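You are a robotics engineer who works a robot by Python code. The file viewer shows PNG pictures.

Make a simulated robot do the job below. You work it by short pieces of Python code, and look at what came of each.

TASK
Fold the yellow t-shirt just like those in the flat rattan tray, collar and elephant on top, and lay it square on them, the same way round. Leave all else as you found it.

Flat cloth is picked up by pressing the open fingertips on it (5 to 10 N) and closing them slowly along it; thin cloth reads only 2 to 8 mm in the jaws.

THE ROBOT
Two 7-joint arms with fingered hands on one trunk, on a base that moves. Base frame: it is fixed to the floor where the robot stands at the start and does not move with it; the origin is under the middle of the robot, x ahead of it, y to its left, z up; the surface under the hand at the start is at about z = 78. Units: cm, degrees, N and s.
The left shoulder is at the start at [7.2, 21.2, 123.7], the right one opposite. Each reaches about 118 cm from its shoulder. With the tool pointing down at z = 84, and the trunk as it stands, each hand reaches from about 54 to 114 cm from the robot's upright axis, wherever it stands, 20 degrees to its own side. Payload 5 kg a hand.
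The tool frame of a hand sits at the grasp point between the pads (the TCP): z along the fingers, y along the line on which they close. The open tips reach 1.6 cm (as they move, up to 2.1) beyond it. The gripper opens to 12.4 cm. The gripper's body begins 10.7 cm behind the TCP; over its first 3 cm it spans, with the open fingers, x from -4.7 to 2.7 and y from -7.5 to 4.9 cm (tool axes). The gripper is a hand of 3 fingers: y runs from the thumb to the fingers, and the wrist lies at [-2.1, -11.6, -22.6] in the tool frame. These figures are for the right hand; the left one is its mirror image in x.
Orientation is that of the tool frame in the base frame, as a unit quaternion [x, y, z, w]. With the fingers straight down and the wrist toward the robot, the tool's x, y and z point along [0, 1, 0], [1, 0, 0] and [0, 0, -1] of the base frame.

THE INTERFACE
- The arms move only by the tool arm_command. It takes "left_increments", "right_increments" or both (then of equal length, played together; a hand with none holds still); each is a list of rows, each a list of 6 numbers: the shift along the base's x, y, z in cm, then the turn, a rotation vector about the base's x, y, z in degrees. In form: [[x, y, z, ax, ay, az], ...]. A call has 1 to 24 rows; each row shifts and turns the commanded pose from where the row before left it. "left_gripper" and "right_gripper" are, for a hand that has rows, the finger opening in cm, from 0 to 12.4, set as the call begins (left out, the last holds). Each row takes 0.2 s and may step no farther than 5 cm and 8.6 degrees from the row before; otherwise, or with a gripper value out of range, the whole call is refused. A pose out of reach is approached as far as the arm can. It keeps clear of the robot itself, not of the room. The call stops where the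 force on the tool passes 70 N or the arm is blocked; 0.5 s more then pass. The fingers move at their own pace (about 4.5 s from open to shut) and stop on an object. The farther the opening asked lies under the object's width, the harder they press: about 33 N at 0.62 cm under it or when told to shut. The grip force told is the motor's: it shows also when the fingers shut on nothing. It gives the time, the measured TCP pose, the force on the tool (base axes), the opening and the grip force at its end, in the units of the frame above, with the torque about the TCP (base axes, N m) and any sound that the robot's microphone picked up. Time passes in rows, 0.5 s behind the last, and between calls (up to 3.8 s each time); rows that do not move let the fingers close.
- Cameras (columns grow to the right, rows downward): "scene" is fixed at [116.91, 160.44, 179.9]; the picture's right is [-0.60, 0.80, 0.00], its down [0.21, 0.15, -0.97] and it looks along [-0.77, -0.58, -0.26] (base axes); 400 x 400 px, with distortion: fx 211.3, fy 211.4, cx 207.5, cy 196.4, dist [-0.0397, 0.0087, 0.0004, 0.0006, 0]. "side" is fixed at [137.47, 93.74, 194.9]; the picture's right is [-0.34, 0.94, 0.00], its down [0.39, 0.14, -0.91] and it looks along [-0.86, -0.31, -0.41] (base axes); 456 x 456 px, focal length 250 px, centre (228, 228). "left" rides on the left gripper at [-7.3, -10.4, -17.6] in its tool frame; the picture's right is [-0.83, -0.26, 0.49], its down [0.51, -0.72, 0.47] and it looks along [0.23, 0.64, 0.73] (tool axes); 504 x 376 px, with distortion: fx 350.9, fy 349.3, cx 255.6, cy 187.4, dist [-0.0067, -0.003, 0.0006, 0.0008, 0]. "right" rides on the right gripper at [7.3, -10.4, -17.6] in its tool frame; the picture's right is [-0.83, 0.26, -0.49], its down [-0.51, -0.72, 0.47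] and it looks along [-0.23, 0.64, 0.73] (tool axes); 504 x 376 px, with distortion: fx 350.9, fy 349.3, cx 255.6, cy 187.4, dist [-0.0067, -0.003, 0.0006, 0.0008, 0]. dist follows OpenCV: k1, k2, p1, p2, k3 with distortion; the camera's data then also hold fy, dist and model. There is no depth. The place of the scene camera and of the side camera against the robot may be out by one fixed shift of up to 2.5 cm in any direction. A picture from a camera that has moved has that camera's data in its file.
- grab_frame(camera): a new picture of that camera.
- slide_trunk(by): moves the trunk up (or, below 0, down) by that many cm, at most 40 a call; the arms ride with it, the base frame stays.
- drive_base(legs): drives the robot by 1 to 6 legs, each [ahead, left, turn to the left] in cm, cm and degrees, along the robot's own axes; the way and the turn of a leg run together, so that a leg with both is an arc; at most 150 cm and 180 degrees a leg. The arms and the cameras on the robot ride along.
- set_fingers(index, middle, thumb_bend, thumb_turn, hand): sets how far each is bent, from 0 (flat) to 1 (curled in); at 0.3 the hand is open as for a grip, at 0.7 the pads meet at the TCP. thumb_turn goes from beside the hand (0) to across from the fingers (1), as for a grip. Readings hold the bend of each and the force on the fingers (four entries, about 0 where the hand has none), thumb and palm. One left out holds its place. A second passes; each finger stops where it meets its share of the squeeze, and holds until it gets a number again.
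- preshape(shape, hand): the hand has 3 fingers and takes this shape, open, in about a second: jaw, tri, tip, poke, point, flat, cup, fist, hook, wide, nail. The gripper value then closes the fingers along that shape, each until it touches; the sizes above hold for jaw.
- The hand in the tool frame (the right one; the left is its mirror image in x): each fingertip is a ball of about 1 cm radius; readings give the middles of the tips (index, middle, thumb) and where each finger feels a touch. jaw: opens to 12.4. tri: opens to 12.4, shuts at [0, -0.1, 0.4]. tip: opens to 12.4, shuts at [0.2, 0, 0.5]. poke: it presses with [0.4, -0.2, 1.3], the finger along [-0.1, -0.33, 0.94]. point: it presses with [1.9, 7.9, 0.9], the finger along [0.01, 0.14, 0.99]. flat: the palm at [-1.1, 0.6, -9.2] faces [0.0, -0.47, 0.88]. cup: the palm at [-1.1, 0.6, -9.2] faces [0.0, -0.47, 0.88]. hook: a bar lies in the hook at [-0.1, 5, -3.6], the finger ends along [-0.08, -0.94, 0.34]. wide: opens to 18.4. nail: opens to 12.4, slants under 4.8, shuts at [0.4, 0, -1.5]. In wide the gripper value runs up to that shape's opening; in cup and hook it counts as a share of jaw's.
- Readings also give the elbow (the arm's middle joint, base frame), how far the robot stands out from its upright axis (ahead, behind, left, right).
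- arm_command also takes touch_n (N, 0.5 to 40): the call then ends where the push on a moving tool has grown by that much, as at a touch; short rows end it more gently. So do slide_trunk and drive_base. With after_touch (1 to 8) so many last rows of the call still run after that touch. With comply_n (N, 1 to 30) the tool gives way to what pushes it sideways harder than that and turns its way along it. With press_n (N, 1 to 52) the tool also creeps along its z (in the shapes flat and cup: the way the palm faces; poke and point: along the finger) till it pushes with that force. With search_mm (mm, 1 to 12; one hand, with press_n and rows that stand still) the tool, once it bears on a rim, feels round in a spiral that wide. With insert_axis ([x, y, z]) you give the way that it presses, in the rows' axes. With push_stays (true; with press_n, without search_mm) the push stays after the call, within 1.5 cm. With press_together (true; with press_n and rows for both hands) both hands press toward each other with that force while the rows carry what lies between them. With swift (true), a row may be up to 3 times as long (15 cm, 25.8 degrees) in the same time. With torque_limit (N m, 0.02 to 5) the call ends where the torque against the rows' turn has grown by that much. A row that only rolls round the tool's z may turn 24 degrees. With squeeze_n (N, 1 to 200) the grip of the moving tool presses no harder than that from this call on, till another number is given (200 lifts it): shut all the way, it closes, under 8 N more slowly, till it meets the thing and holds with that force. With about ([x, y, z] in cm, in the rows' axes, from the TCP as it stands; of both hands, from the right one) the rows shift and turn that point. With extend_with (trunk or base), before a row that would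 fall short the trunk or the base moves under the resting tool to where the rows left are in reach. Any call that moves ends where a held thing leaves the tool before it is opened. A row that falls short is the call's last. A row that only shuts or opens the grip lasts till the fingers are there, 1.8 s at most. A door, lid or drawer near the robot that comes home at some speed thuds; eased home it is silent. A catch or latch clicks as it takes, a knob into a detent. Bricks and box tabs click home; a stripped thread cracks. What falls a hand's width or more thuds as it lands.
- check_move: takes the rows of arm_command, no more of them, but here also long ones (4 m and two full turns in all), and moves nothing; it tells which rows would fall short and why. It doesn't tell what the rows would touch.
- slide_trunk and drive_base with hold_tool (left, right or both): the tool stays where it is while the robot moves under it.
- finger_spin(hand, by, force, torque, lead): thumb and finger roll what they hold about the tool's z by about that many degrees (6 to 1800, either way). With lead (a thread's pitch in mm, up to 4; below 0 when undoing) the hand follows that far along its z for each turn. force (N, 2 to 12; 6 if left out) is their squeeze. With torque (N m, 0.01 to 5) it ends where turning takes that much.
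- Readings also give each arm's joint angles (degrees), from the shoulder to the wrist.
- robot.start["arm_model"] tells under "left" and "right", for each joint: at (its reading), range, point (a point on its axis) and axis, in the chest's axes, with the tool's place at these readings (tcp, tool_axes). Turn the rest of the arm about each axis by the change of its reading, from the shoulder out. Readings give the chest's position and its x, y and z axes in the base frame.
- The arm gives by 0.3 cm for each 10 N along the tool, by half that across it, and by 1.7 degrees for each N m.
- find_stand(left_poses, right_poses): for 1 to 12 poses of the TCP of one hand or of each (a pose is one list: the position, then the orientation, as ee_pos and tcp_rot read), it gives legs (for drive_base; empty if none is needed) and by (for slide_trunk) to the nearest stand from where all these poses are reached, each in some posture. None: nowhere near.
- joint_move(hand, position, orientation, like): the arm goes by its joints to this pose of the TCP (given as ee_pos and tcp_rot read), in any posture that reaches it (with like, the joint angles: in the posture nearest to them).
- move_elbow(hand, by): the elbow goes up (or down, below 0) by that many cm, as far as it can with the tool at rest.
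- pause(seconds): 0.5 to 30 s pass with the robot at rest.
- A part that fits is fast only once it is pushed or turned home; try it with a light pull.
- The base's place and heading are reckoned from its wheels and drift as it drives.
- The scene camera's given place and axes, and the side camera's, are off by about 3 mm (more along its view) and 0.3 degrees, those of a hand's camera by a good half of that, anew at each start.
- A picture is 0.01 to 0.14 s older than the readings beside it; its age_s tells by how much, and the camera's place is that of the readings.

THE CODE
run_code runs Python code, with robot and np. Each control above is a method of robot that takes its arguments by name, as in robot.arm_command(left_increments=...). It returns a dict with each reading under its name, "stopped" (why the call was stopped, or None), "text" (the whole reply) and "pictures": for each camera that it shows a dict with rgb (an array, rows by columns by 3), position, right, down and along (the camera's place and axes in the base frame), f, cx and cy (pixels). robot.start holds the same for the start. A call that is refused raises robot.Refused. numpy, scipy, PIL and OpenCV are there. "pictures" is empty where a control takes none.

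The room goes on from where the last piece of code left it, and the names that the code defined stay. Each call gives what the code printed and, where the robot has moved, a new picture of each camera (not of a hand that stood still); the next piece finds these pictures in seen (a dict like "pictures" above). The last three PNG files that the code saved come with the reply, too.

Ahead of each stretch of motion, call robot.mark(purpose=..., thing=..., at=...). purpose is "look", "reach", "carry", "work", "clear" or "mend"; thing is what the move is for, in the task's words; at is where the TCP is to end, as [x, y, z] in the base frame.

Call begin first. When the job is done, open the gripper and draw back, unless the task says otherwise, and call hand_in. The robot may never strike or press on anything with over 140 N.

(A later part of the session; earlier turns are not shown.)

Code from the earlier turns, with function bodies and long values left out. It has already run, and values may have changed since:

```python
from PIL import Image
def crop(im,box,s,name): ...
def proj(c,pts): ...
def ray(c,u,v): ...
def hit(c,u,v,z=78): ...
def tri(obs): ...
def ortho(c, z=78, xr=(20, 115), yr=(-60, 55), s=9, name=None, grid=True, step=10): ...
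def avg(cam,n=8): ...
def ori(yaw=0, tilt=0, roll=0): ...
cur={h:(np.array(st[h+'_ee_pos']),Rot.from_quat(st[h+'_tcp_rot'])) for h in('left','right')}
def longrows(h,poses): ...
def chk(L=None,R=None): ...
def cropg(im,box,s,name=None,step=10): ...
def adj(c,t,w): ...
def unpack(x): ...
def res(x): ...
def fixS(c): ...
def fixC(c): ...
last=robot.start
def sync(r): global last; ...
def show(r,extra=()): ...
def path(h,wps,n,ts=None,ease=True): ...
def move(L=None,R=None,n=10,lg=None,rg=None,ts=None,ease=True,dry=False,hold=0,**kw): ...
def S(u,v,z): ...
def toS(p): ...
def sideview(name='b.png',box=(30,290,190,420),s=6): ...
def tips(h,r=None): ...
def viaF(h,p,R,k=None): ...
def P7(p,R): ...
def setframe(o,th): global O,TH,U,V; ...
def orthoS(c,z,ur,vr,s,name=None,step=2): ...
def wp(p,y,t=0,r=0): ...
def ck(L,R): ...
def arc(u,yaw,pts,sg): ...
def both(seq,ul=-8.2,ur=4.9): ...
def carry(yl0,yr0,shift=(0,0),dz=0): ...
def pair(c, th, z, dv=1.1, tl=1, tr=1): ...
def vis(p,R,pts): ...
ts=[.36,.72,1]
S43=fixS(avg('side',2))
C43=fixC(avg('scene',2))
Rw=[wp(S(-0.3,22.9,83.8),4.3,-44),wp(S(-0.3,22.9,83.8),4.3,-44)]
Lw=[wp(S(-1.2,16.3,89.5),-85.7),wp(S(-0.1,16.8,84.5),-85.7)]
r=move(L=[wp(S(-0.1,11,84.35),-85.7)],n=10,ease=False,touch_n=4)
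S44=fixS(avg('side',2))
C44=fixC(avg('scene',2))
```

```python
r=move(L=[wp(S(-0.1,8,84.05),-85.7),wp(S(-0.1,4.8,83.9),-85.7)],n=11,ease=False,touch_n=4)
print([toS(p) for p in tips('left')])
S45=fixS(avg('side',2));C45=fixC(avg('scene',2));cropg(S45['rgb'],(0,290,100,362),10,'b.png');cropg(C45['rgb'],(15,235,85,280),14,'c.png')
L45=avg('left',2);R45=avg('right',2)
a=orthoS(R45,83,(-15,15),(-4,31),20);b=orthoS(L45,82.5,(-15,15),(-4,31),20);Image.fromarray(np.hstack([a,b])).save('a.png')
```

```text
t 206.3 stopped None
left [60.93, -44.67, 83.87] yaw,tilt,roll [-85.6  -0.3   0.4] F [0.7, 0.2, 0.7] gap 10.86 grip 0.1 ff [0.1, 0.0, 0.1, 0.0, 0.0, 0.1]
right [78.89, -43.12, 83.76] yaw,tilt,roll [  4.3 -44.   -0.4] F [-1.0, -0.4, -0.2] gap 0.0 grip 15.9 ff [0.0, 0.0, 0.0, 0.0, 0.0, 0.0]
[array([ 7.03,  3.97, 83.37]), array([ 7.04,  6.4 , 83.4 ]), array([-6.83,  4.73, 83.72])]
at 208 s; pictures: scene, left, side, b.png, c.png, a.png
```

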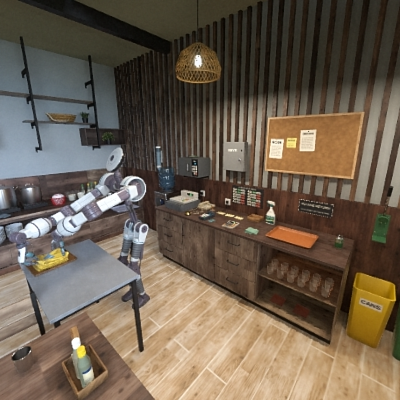

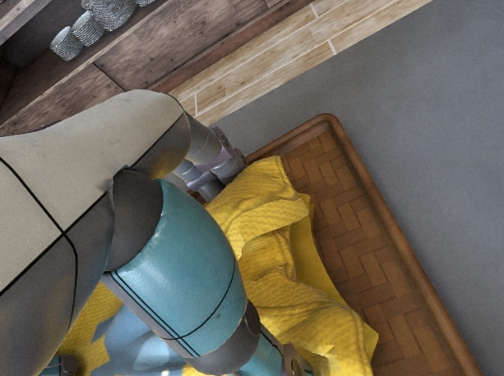

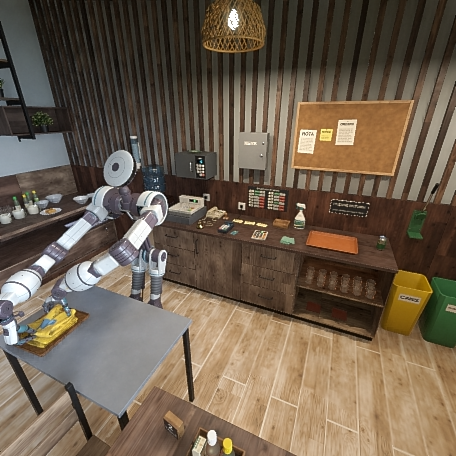

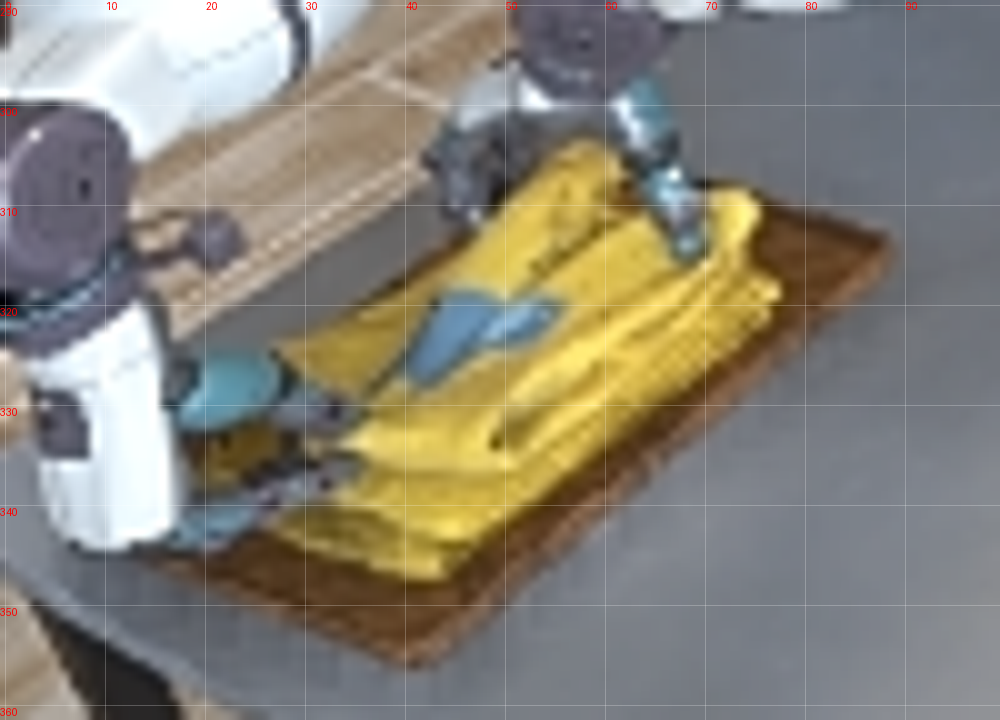

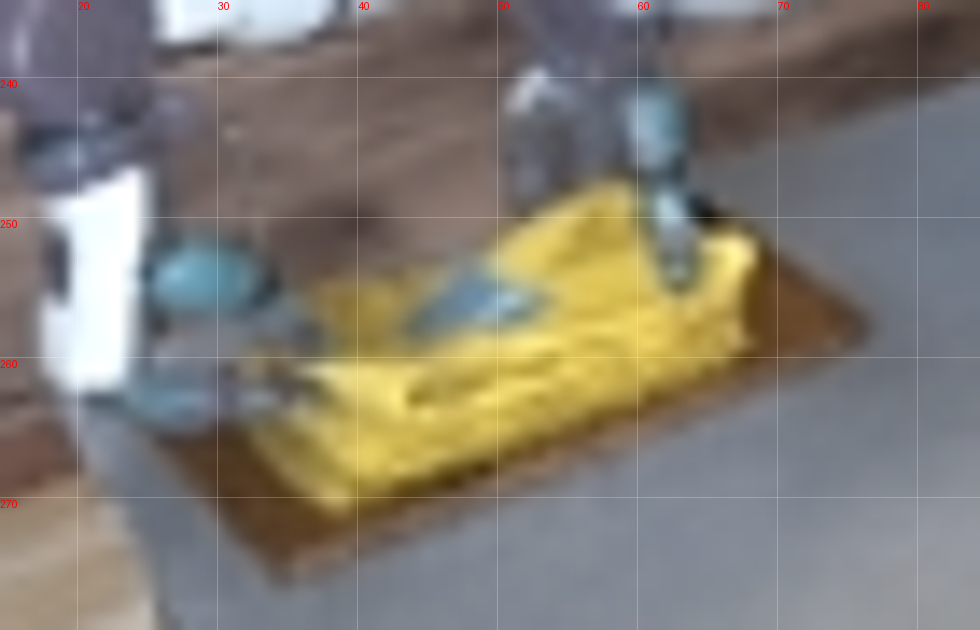

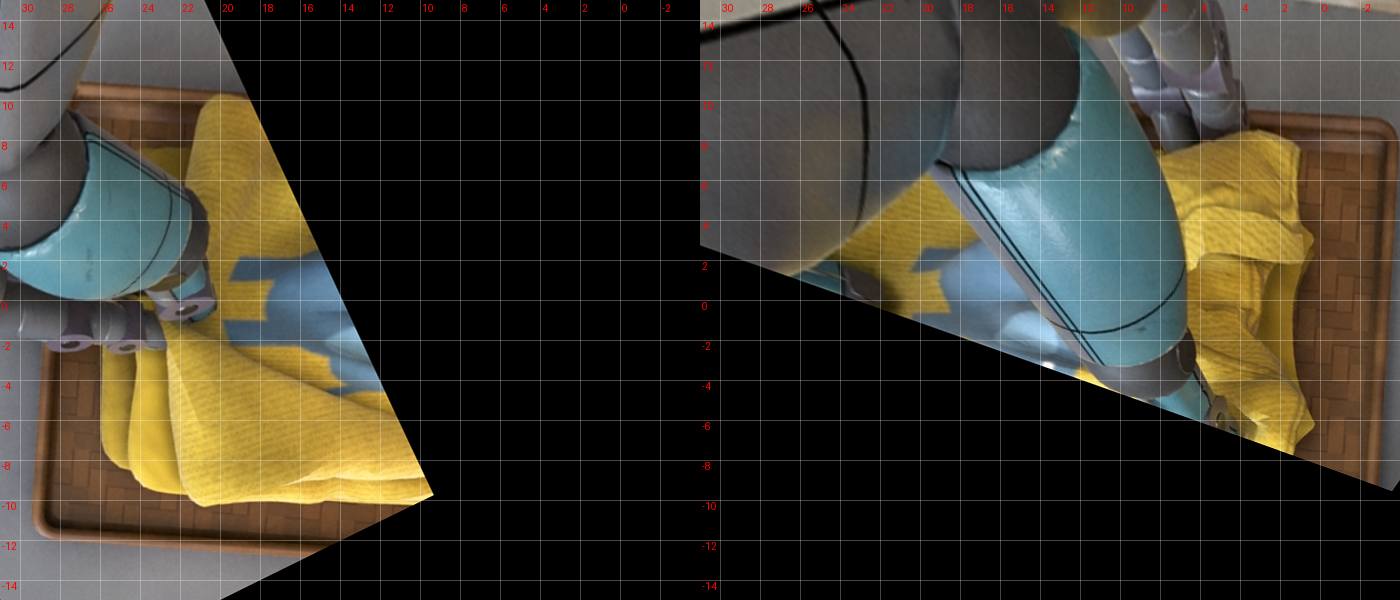

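```python
L=[wp((60.9,-44.6,88),-85.7),wp((61,-37,95),-72),wp((64,-20,98),-52)]
move(L=L,n=14,dry=True)
for cam in ('left','right'):
    c=avg(cam,4); Image.fromarray(c['rgb']).resize((1008,752),Image.BICUBIC).save(cam+'.png')
c=avg('side',8); cropg(c['rgb'],(0,270,120,372),8,'side.png')
print(last['text'])
```

```text
left_increments max step 3.22 3.81
every row is in reach
time_s: 206.3
left_ee_pos: [60.93, -44.67, 83.87]
left_tcp_rot: [0.999, 0.038, 0.003, -0.003]
left_force: [0.7, 0.2, 0.7]
left_torque: [0.02, -0.02, -0.01]
left_finger_gap: 10.86
left_grasp_force: 0.1
left_shape: jaw
left_bend: [0.31, 0.3, 0.38, 0.97]
left_finger forces: [0.1, 0.0, 0.1, 0.0, 0.0, 0.1]
left_fingertips: [[-0.89, 7.1, 0.45], [1.54, 7.11, 0.44], [-0.11, -6.76, 0.19]]
left_joint angles: [95.8, 17.7, -118.2, 89.1, 98.7, -24.4, -22.8]
left_elbow: [48.6, 2.71, 128.9]
right_ee_pos: [78.89, -43.12, 83.76]
right_tcp_rot: [0.632, 0.679, -0.277, -0.253]
right_force: [-1.0, -0.4, -0.2]
right_torque: [0.07, -0.01, -0.02]
right_finger_gap: 0.0
right_grasp_force: 15.9
right_shape: jaw
right_bend: [0.7, 0.71, 0.7, 1.0]
right_finger forces: [0.0, 0.0, 0.0, 0.0, 0.0, 0.0]
right_fingertips: [[0.96, 0.61, 0.59], [-1.61, 0.33, 0.54], [-0.04, -1.29, 0.4]]
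right_joint angles: [72.4, 11.9, -54.3, 41.4, 51.8, -92.0, 17.4]
right_elbow: [44.69, -58.21, 113.98]
left joints allow a turn about the tool's z of: [50.0, 0.0]
trunk travel left (down, up): [-54.1, 2.2]
robot x, y, heading: [0.42, -29.75, 0.0]
stands out: [92.0, 26.0, 42.0, 38.0]
chest position: [0.54, -29.93, 136.21]
chest axes: [[0.9775, -0.0017, -0.2108], [0.0017, 1.0, -0.0001], [0.2108, -0.0003, 0.9775]]
at 212 s; pictures: scene, side, left.png, right.png, side.png
```

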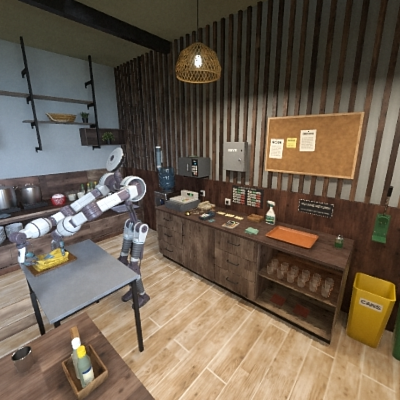

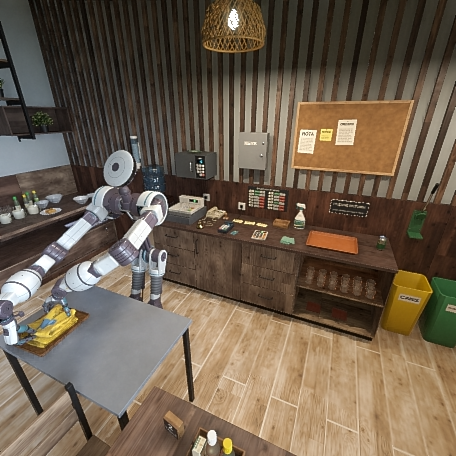

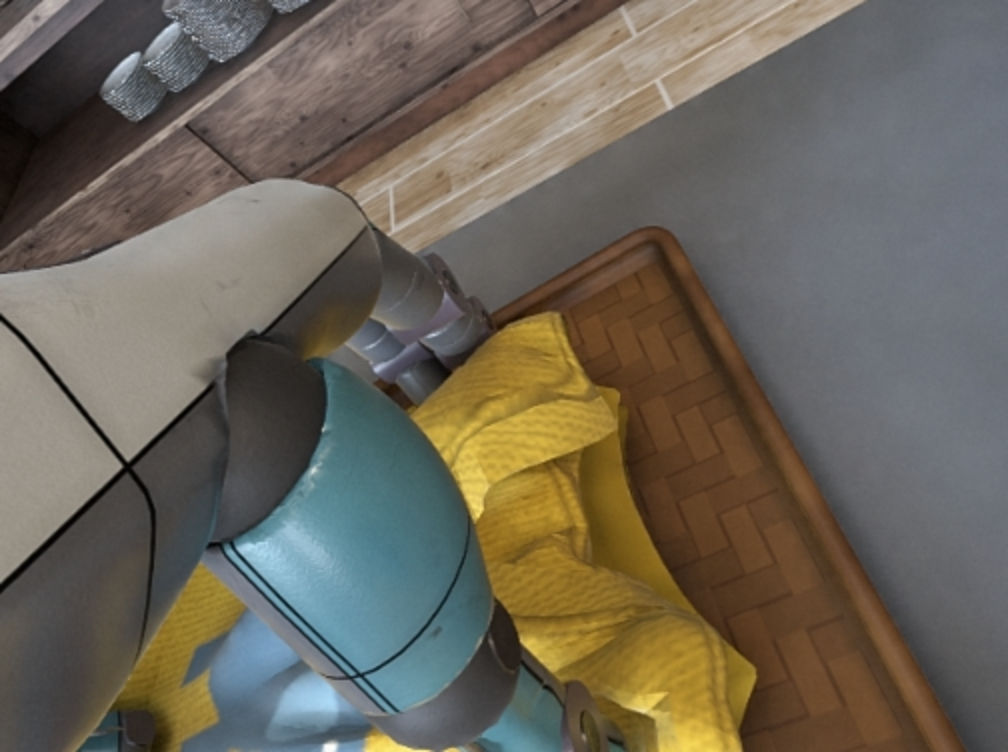

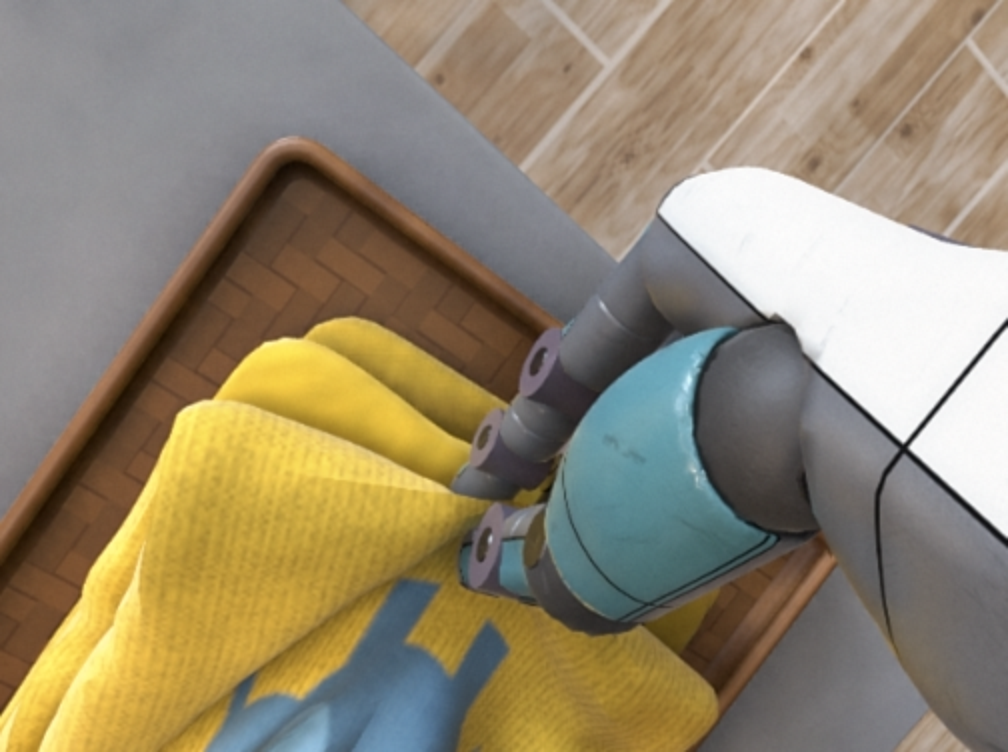

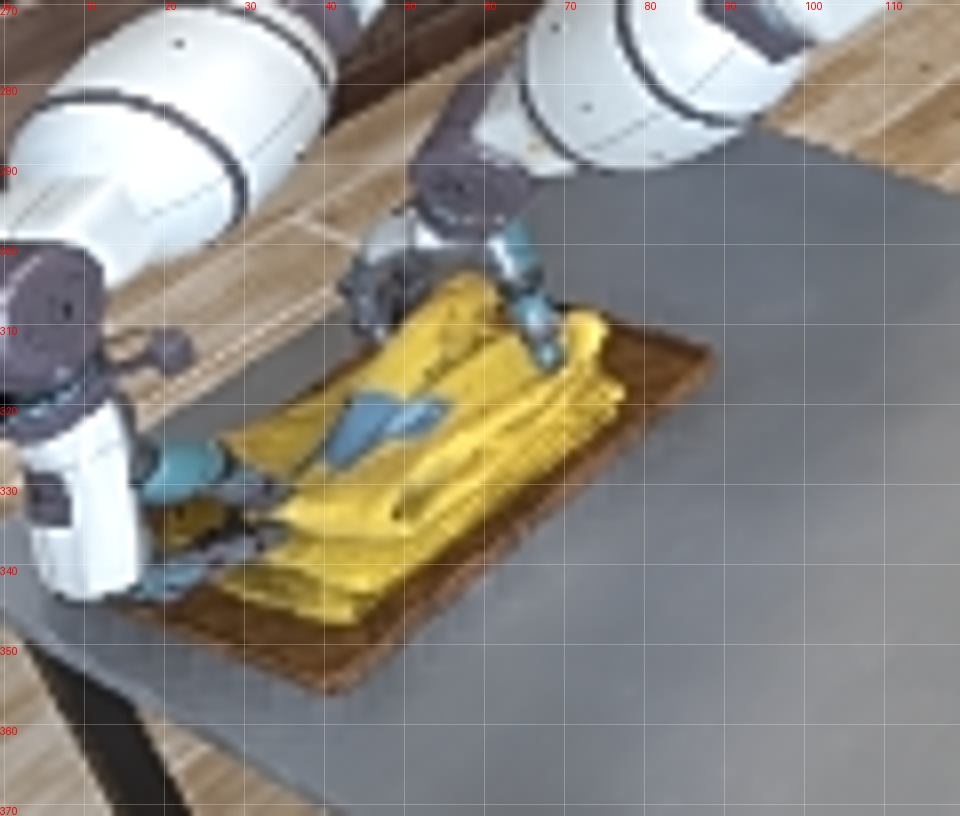

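```python
robot.mark(purpose='clear',thing='yellow t-shirt',at=[64,-20,98])
r=move(L=L,n=12)
cl=avg('left',6); cropg(cl['rgb'],(220,0,504,260),4,'l.png',20)
c=avg('side',8); cropg(c['rgb'],(0,290,100,362),10,'side.png')
cr=avg('right',4); Image.fromarray(cr['rgb']).resize((1008,752),Image.BICUBIC).save('right.png')
```

```text
t 215.5 stopped None
left [63.94, -20.03, 98.06] yaw,tilt,roll [-52.1  -0.   -0.4] F [0.1, -0.3, -0.2] gap 11.38 grip 0.0 ff [0.0, 0.0, 0.1, 0.1, 0.0, 0.1]
right [78.93, -43.14, 83.8] yaw,tilt,roll [  4.3 -44.1  -0.3] F [-0.5, -0.5, -0.5] gap 0.0 grip 15.3 ff [0.0, 0.0, 0.1, 0.1, 0.0, 0.0]
at 218 s; pictures: scene, left, side, l.png, side.png, right.png
```

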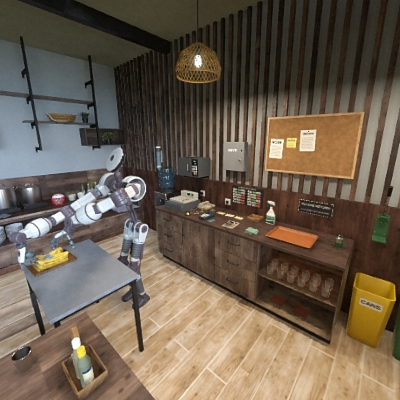

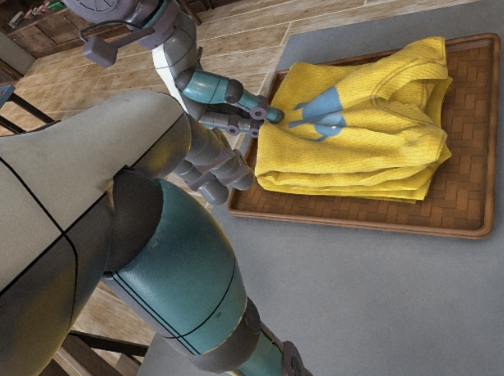

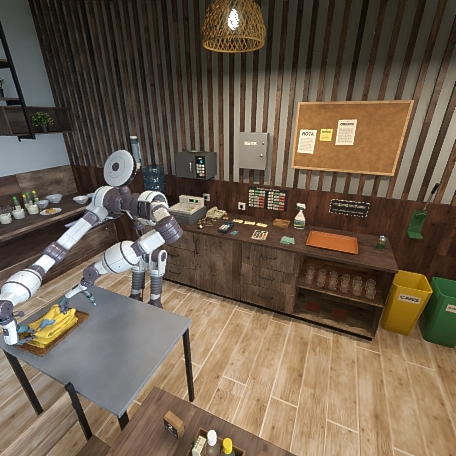

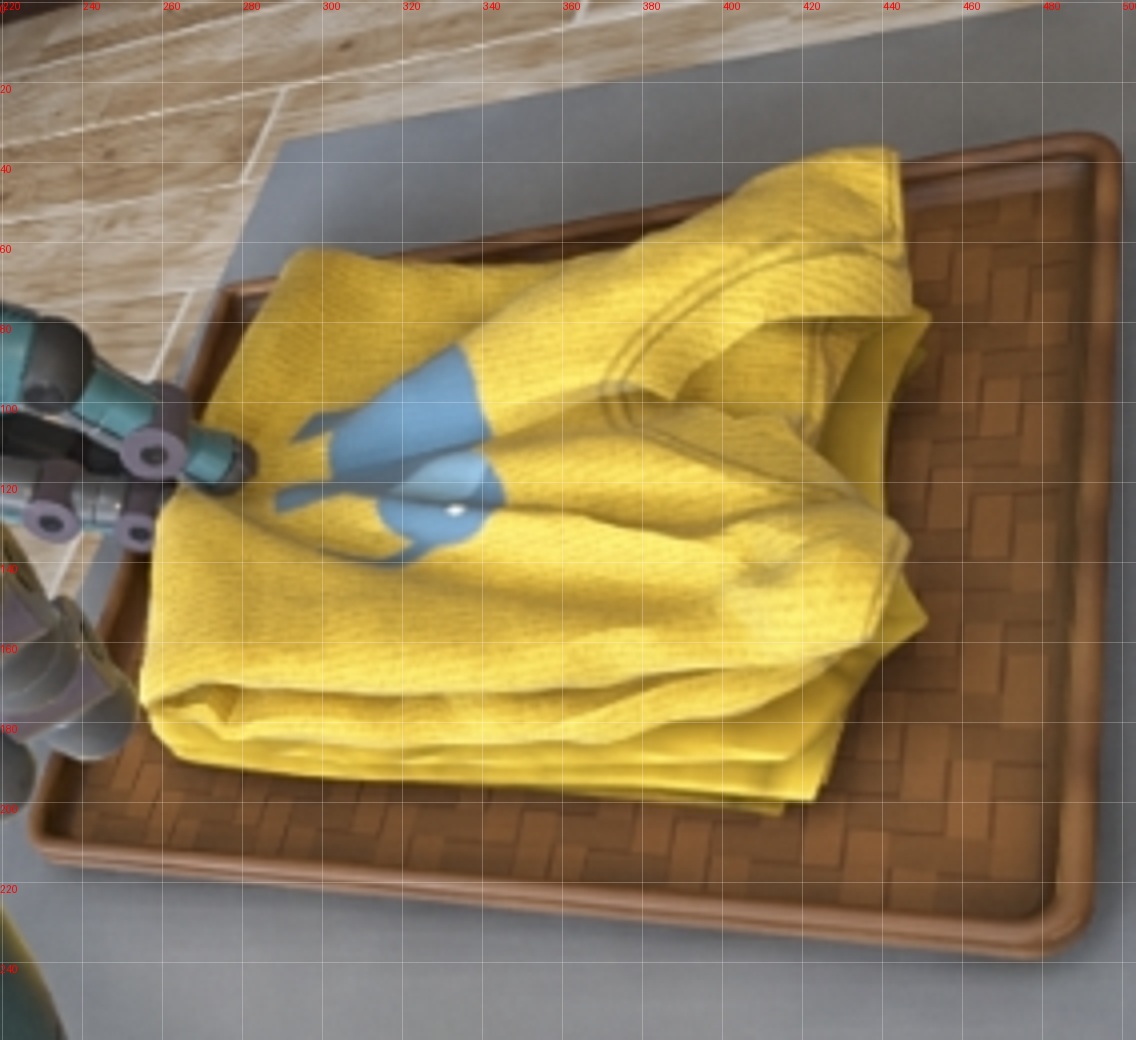

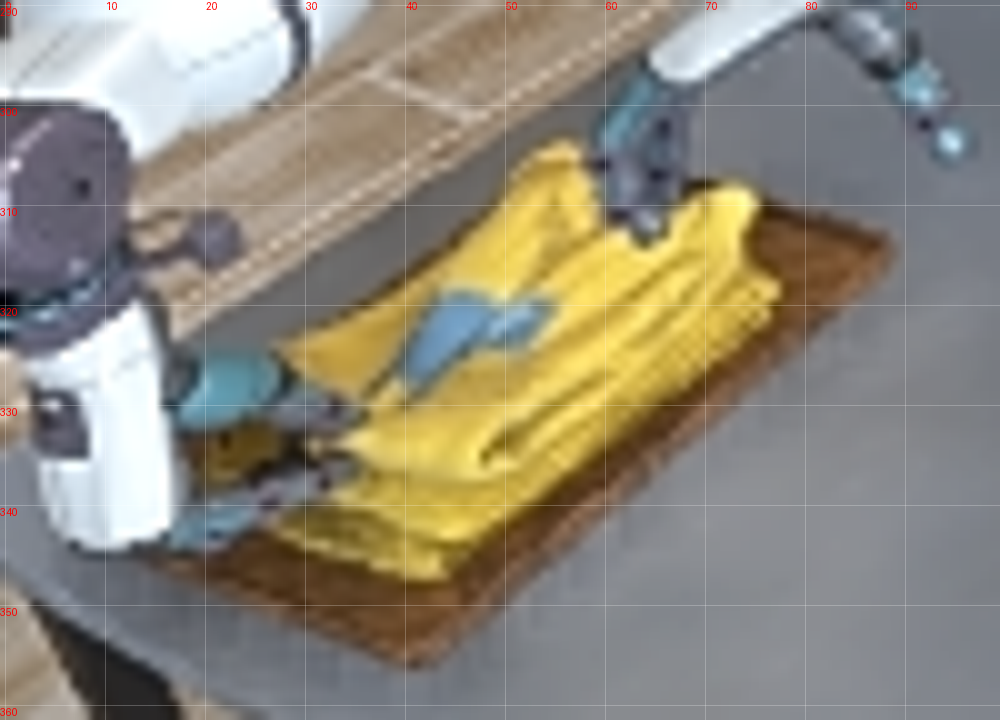

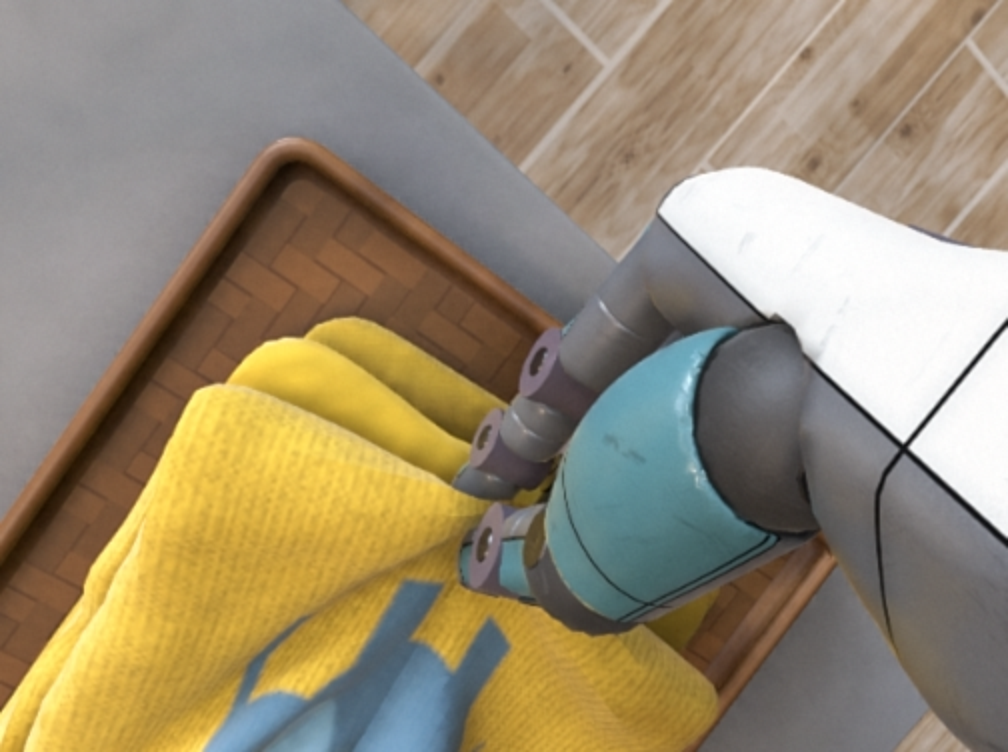

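```python
cs=avg('side',10); cc=avg('scene',10)
cropg(cc['rgb'],(15,235,85,280),14,'scene.png',5)
cropg(cl['rgb'],(360,20,480,210),6,'l.png',10)
print(cl['position'],toS(cl['position']))
```

```text
[ 51.87 -16.24 115.71] [-29.1   -2.05 115.71]
at 222 s; pictures: scene.png, l.png
```

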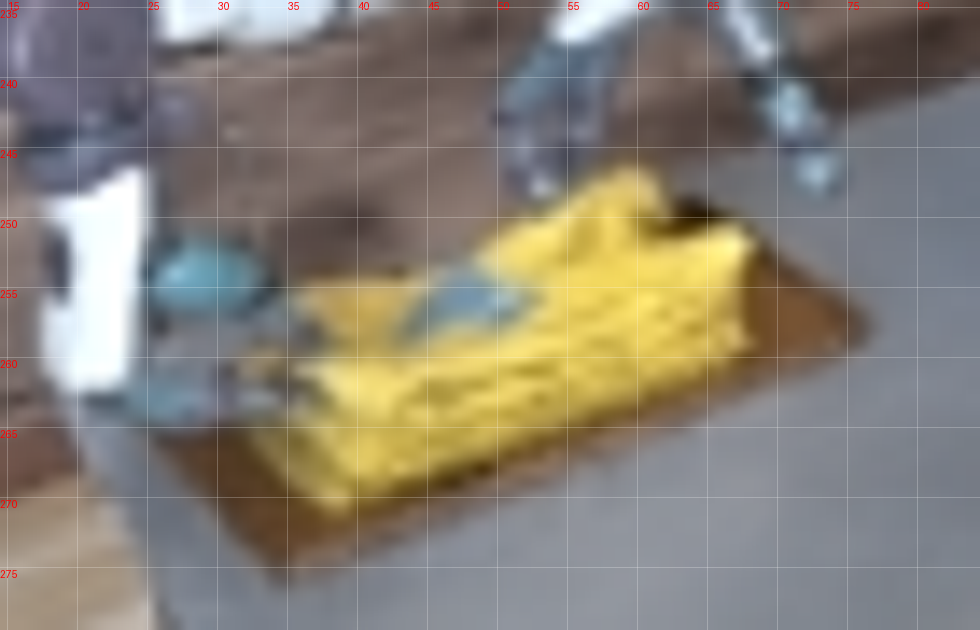

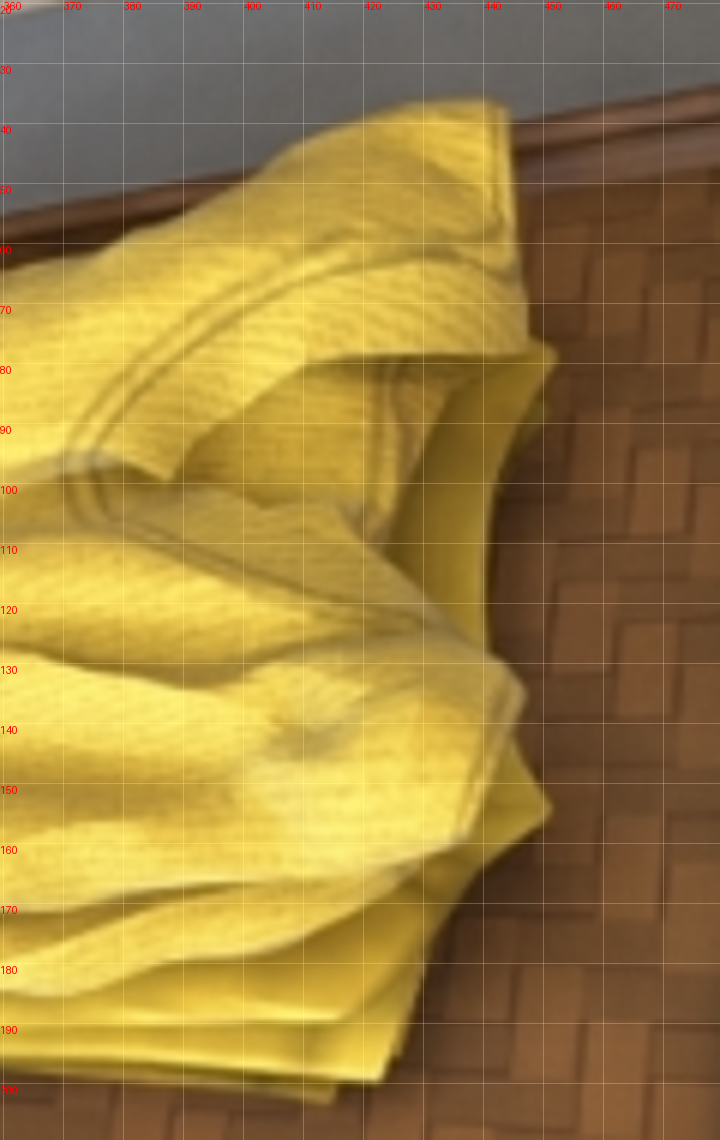

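```python
fs=fixS(cs); fc=fixC(cc)
def T(name,obs):
    p,e=tri(obs); print(name,toS(p).round(1),e)
T('R shoulder',[(cl,441,37),(fs,56,304),(fc,59.5,246.8)])
T('R shoulder ls',[(cl,441,37),(fs,56,304)])
T('L shoulder tip',[(cl,446,135),(fs,72,308.5)])
T('L shoulder out',[(cl,437,159),(fs,75,310),(fc,67.5,251.5)])
T('R far corner',[(cl,293,63),(fs,27,323)])
T('L far corner',[(cl,255,174),(fs,44,337)])
T('eleph top',[(cl,333,86),(fs,44.5,319)])
for n,(u,v) in dict(stackLtip=(451,154),stackRtip=(452,79),stackLcorner=(423,199),stackL2=(416,189)).items():
    print(n,[toS(hit(cl,u,v,z)).round(1) for z in (80,81,82)])
for n,(u,v) in dict(Rsh=(441,37),Rtip=(447,78),Lsh=(437,159),Ltip=(446,135),neckfront=(387,99),back=(424,100)).items():
    print(n,[toS(hit(cl,u,v,z)).round(1) for z in (82,84,86,88)])
```

```text
R shoulder [ 6.1  1.6 85.2] [array([-1. ,  2.2]), array([-0.5, -0.3]), array([0.3, 0.1])]
R shoulder ls [ 6.2  1.4 85.1] [array([0.4, 2.7]), array([-0.4, -0.3])]
L shoulder tip [-5.8  0.9 83.7] [array([-0.3, -0.7]), array([0.1, 0. ])]
L shoulder out [-9.2  1.8 84.8] [array([-3.6, -1.2]), array([-0. , -0.8]), array([0.3, 0.5])]
R far corner [ 6.6 19.3 86.2] [array([0.1, 0.6]), array([-0.1, -0.1])]
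L far corner [-9.  22.7 83.5] [array([-0.5, -1.3]), array([0.3, 0.1])]
eleph top [ 1.8 13.2 85. ] [array([0.7, 2.8]), array([-0.5, -0.4])]
stackLtip [array([-5.7,  0.7, 80. ]), array([-6.4,  0.6, 81. ]), array([-7. ,  0.6, 82. ])]
stackRtip [array([ 4.9,  0.8, 80. ]), array([ 4. ,  0.7, 81. ]), array([ 3. ,  0.6, 82. ])]
stackLcorner [array([-11.1,   3.2,  80. ]), array([-11.6,   3.1,  81. ]), array([-12.1,   2.9,  82. ])]
stackL2 [array([-9.9,  3.9, 80. ]), array([-10.4,   3.8,  81. ]), array([-11. ,   3.6,  82. ])]
Rsh [array([10.2,  1.9, 82. ]), array([ 7.9,  1.6, 84. ]), array([ 5.6,  1.4, 86. ]), array([ 3.2,  1.2, 88. ])]
Rtip [array([ 3.3,  1.1, 82. ]), array([ 1.4,  0.9, 84. ]), array([-0.5,  0.7, 86. ]), array([-2.5,  0.5, 88. ])]
Lsh [array([-7.5,  1.8, 82. ]), array([-8.8,  1.6, 84. ]), array([-10.1,   1.4,  86. ]), array([-11.4,   1.1,  88. ])]
Ltip [array([-4.6,  1.1, 82. ]), array([-6.1,  0.9, 84. ]), array([-7.5,  0.7, 86. ]), array([-9. ,  0.5, 88. ])]
neckfront [array([ 1.5,  7.5, 82. ]), array([-0.3,  6.9, 84. ]), array([-2.1,  6.3, 86. ]), array([-3.9,  5.8, 88. ])]
back [array([ 0.5,  3.4, 82. ]), array([-1.2,  3. , 84. ]), array([-3. ,  2.7, 86. ]), array([-4.7,  2.4, 88. ])]
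at 222 s; pictures: none, as the robot has not moved
```

```python
T('R far corner',[(cl,293,63),(cr,359,352)])
T('L far corner',[(cl,256,172),(cr,100,194)])
T('leg1 end',[(cl,290,124),(cr,212,292)])
T('leg2 end',[(cl,292,109),(cr,246,310)])
T('trunk tip',[(cl,297,135),(cr,153,309)])
cropg(cr['rgb'],(0,130,420,376),3,'r.png',20)
cropg(cl['rgb'],(240,40,380,210),6,'l.png',10)
orthoS(cl,83,(-16,14),(-6,30),24,'o.png')
```

```text
R far corner [ 9.2 20.9 84.1] [array([-0. ,  0.4]), array([0.6, 0.8])]
L far corner [-9.7 22.  84.3] [array([-1.7,  2. ]), array([2.8, 5.6])]
leg1 end [-1.3 19.6 82.9] [array([-0.3,  0.7]), array([0.8, 1.5])]
leg2 end [ 1.1 19.7 83.2] [array([-0.1,  0.3]), array([0.4, 0.7])]
trunk tip [-4.1 17.5 84. ] [array([-0.3,  0.7]), array([0.8, 1.6])]
at 222 s; pictures: r.png, l.png, o.png
```

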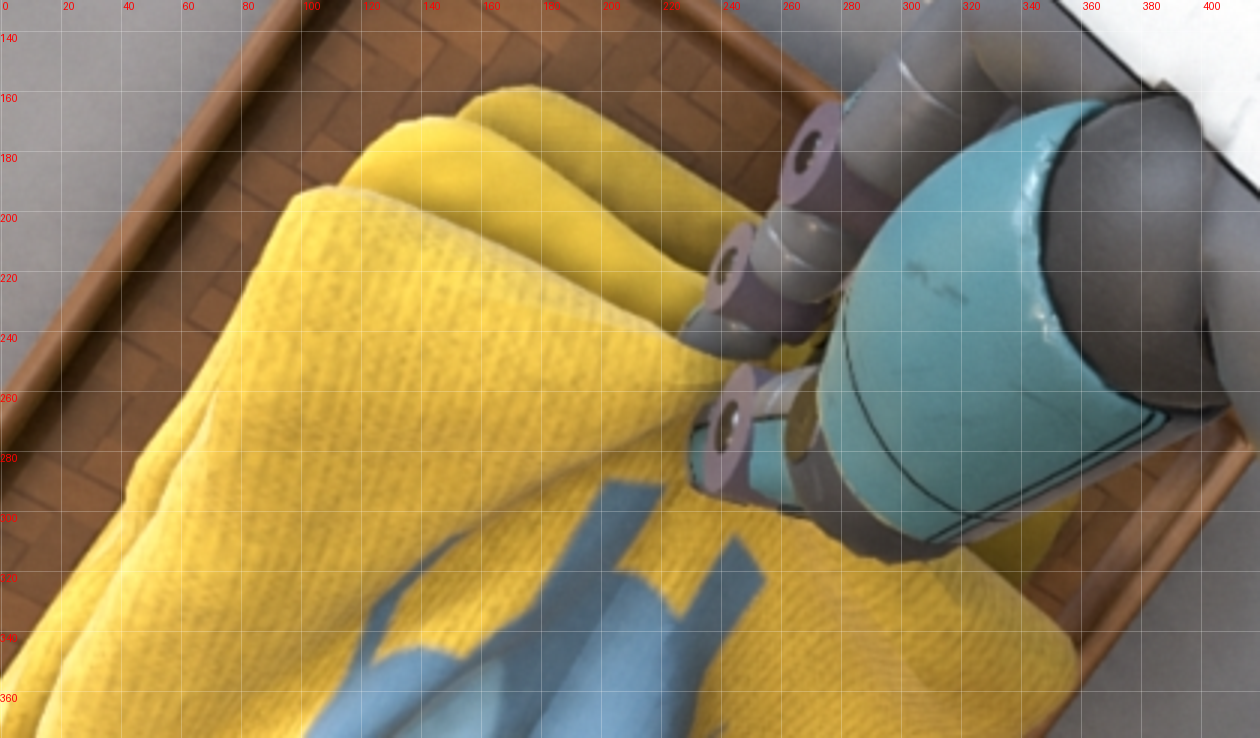

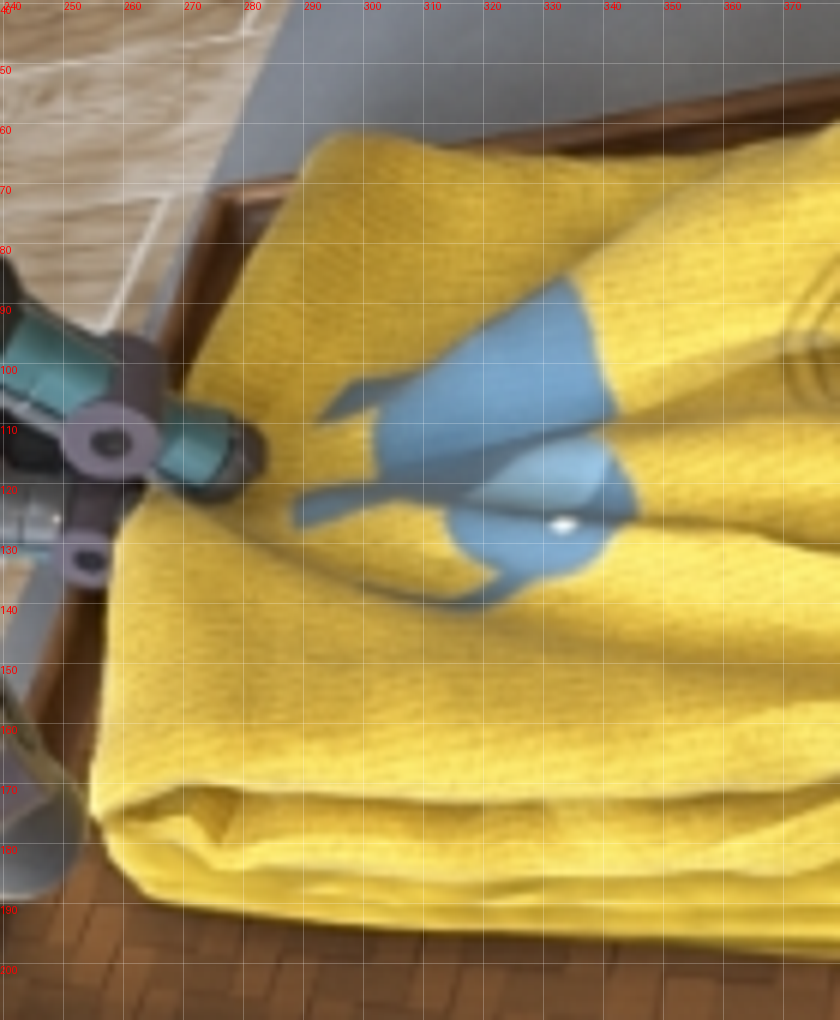

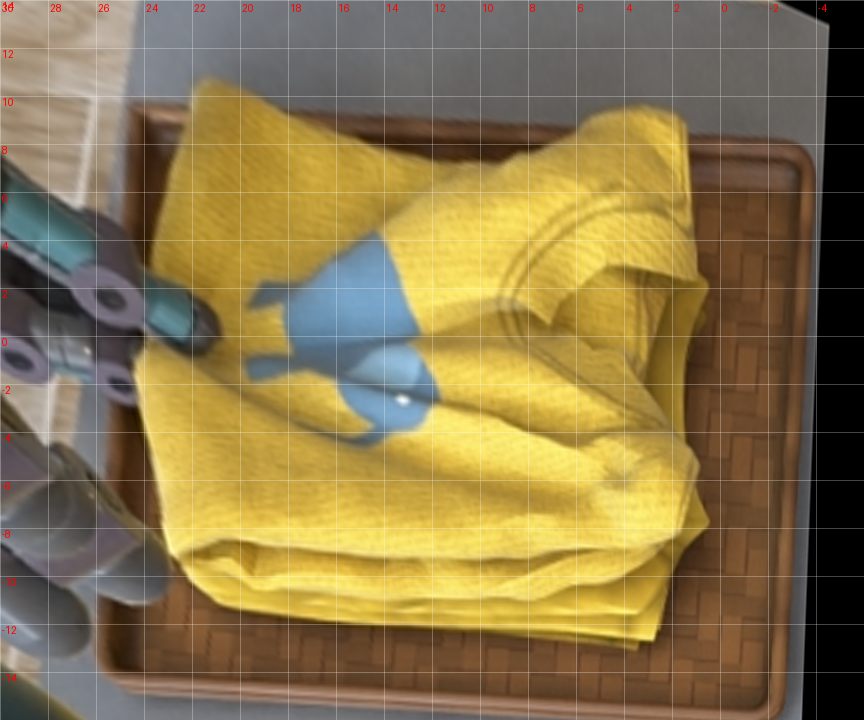

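```python
print([toS(t).round(1) for t in tips('right')])
for name,(p,R) in dict(a=wp(S(-0.3,27.5,86),4.3,-44),b=wp(S(6,27,95),4.3,-35),c=wp(S(14,22,98),20,-15),d=wp(S(20,15,98),45,0)).items():
    print(name,np.round(p,1))
move(R=[wp(S(-0.3,27.5,86),4.3,-44),wp(S(6,27,95),10,-30),wp(S(22,12,98),50,0)],n=16,dry=True)
```

```text
[array([-1.2, 22.9, 82.9]), array([ 1.4, 22.8, 83.2]), array([-0.2, 21.7, 84.4])]
a [ 83.5 -42.7  86. ]
b [ 83.5 -49.1  95. ]
c [ 79.1 -57.4  98. ]
d [ 72.6 -63.9  98. ]
right_increments max step 3.64 6.62
every row is in reach
at 224 s; pictures: scene, side
```

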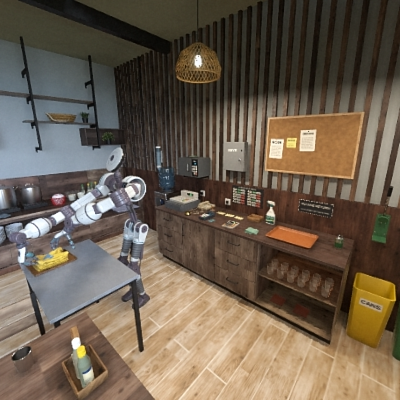

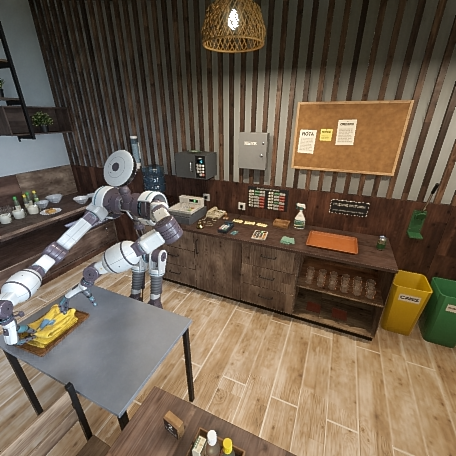

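```python
robot.mark(purpose='work',thing='yellow t-shirt',at=list(map(float,S(-0.4,23.8,83.7))))
r=move(R=[wp(S(-0.4,23.8,83.7),4.3,-44)],n=3)
robot.mark(purpose='clear',thing='yellow t-shirt',at=list(map(float,S(23,10,98))))
r=move(R=[wp(S(-0.4,23.8,83.75),4.3,-44),wp(S(-0.4,23.7,84.5),4.3,-44),wp(S(-0.4,27.5,85.6),4.3,-44)],ts=[.2,.55,1],n=10,rg=3.2,ease=False)
RR=[wp(S(4,27.5,94),8,-34),wp(S(23,10,98),58,0)]
move(R=RR,n=14,dry=True)
```

```text
t 224.6 stopped None
left [63.94, -20.0, 98.07] yaw,tilt,roll [-52.2  -0.1  -0.3] F [0.0, -0.1, 0.0] gap 11.38 grip 0.1 ff [0.0, 0.0, 0.1, 0.0, 0.0, 0.0]
right [79.76, -42.88, 83.79] yaw,tilt,roll [  4.2 -44.4   0.1] F [-0.5, -0.5, -0.3] gap 0.0 grip 15.9 ff [0.0, 0.1, 0.1, 0.1, 0.0, 0.1]
t 227.3 stopped None
left [63.95, -20.06, 98.08] yaw,tilt,roll [-52.2  -0.   -0.4] F [-0.3, -0.4, 0.4] gap 11.38 grip 0.0 ff [0.1, 0.0, 0.0, 0.0, 0.1, 0.0]
right [83.41, -42.76, 85.58] yaw,tilt,roll [  4.2 -43.6  -0.1] F [-0.1, -0.2, -0.5] gap 3.25 grip 0.2 ff [0.1, 0.0, 0.0, 0.0, 0.0, 0.0]
right_increments max step 3.33 7.28
every row is in reach
at 228 s; pictures: scene, right, side
```

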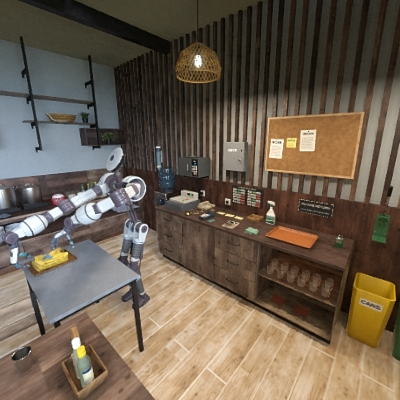

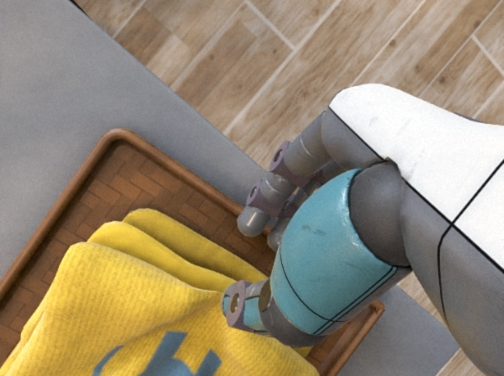

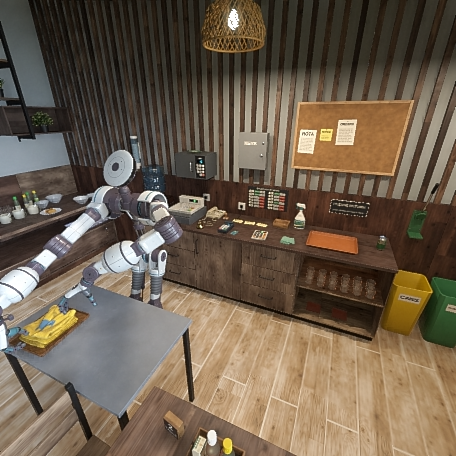

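```python
r=move(R=RR,n=14)
cl=avg('left',6); cropg(cl['rgb'],(220,0,504,260),4,'l.png',20)
cr=avg('right',6); cropg(cr['rgb'],(0,0,284,260),4,'r.png',20)
cs=avg('side',8); cropg(cs['rgb'],(0,290,100,362),10,'side.png'); fs=fixS(cs)
```

```text
t 233.0 stopped None
left [63.98, -19.99, 98.03] yaw,tilt,roll [-52.2  -0.   -0.4] F [-0.5, -0.2, -0.1] gap 11.38 grip 0.1 ff [0.1, 0.1, 0.0, 0.0, 0.1, 0.1]
right [67.94, -67.1, 97.93] yaw,tilt,roll [58.2  0.1 -0.2] F [-0.2, 0.0, -0.7] gap 3.25 grip 0.0 ff [0.1, 0.0, 0.0, 0.0, 0.0, 0.0]
at 235 s; pictures: scene, right, side, l.png, r.png, side.png
```

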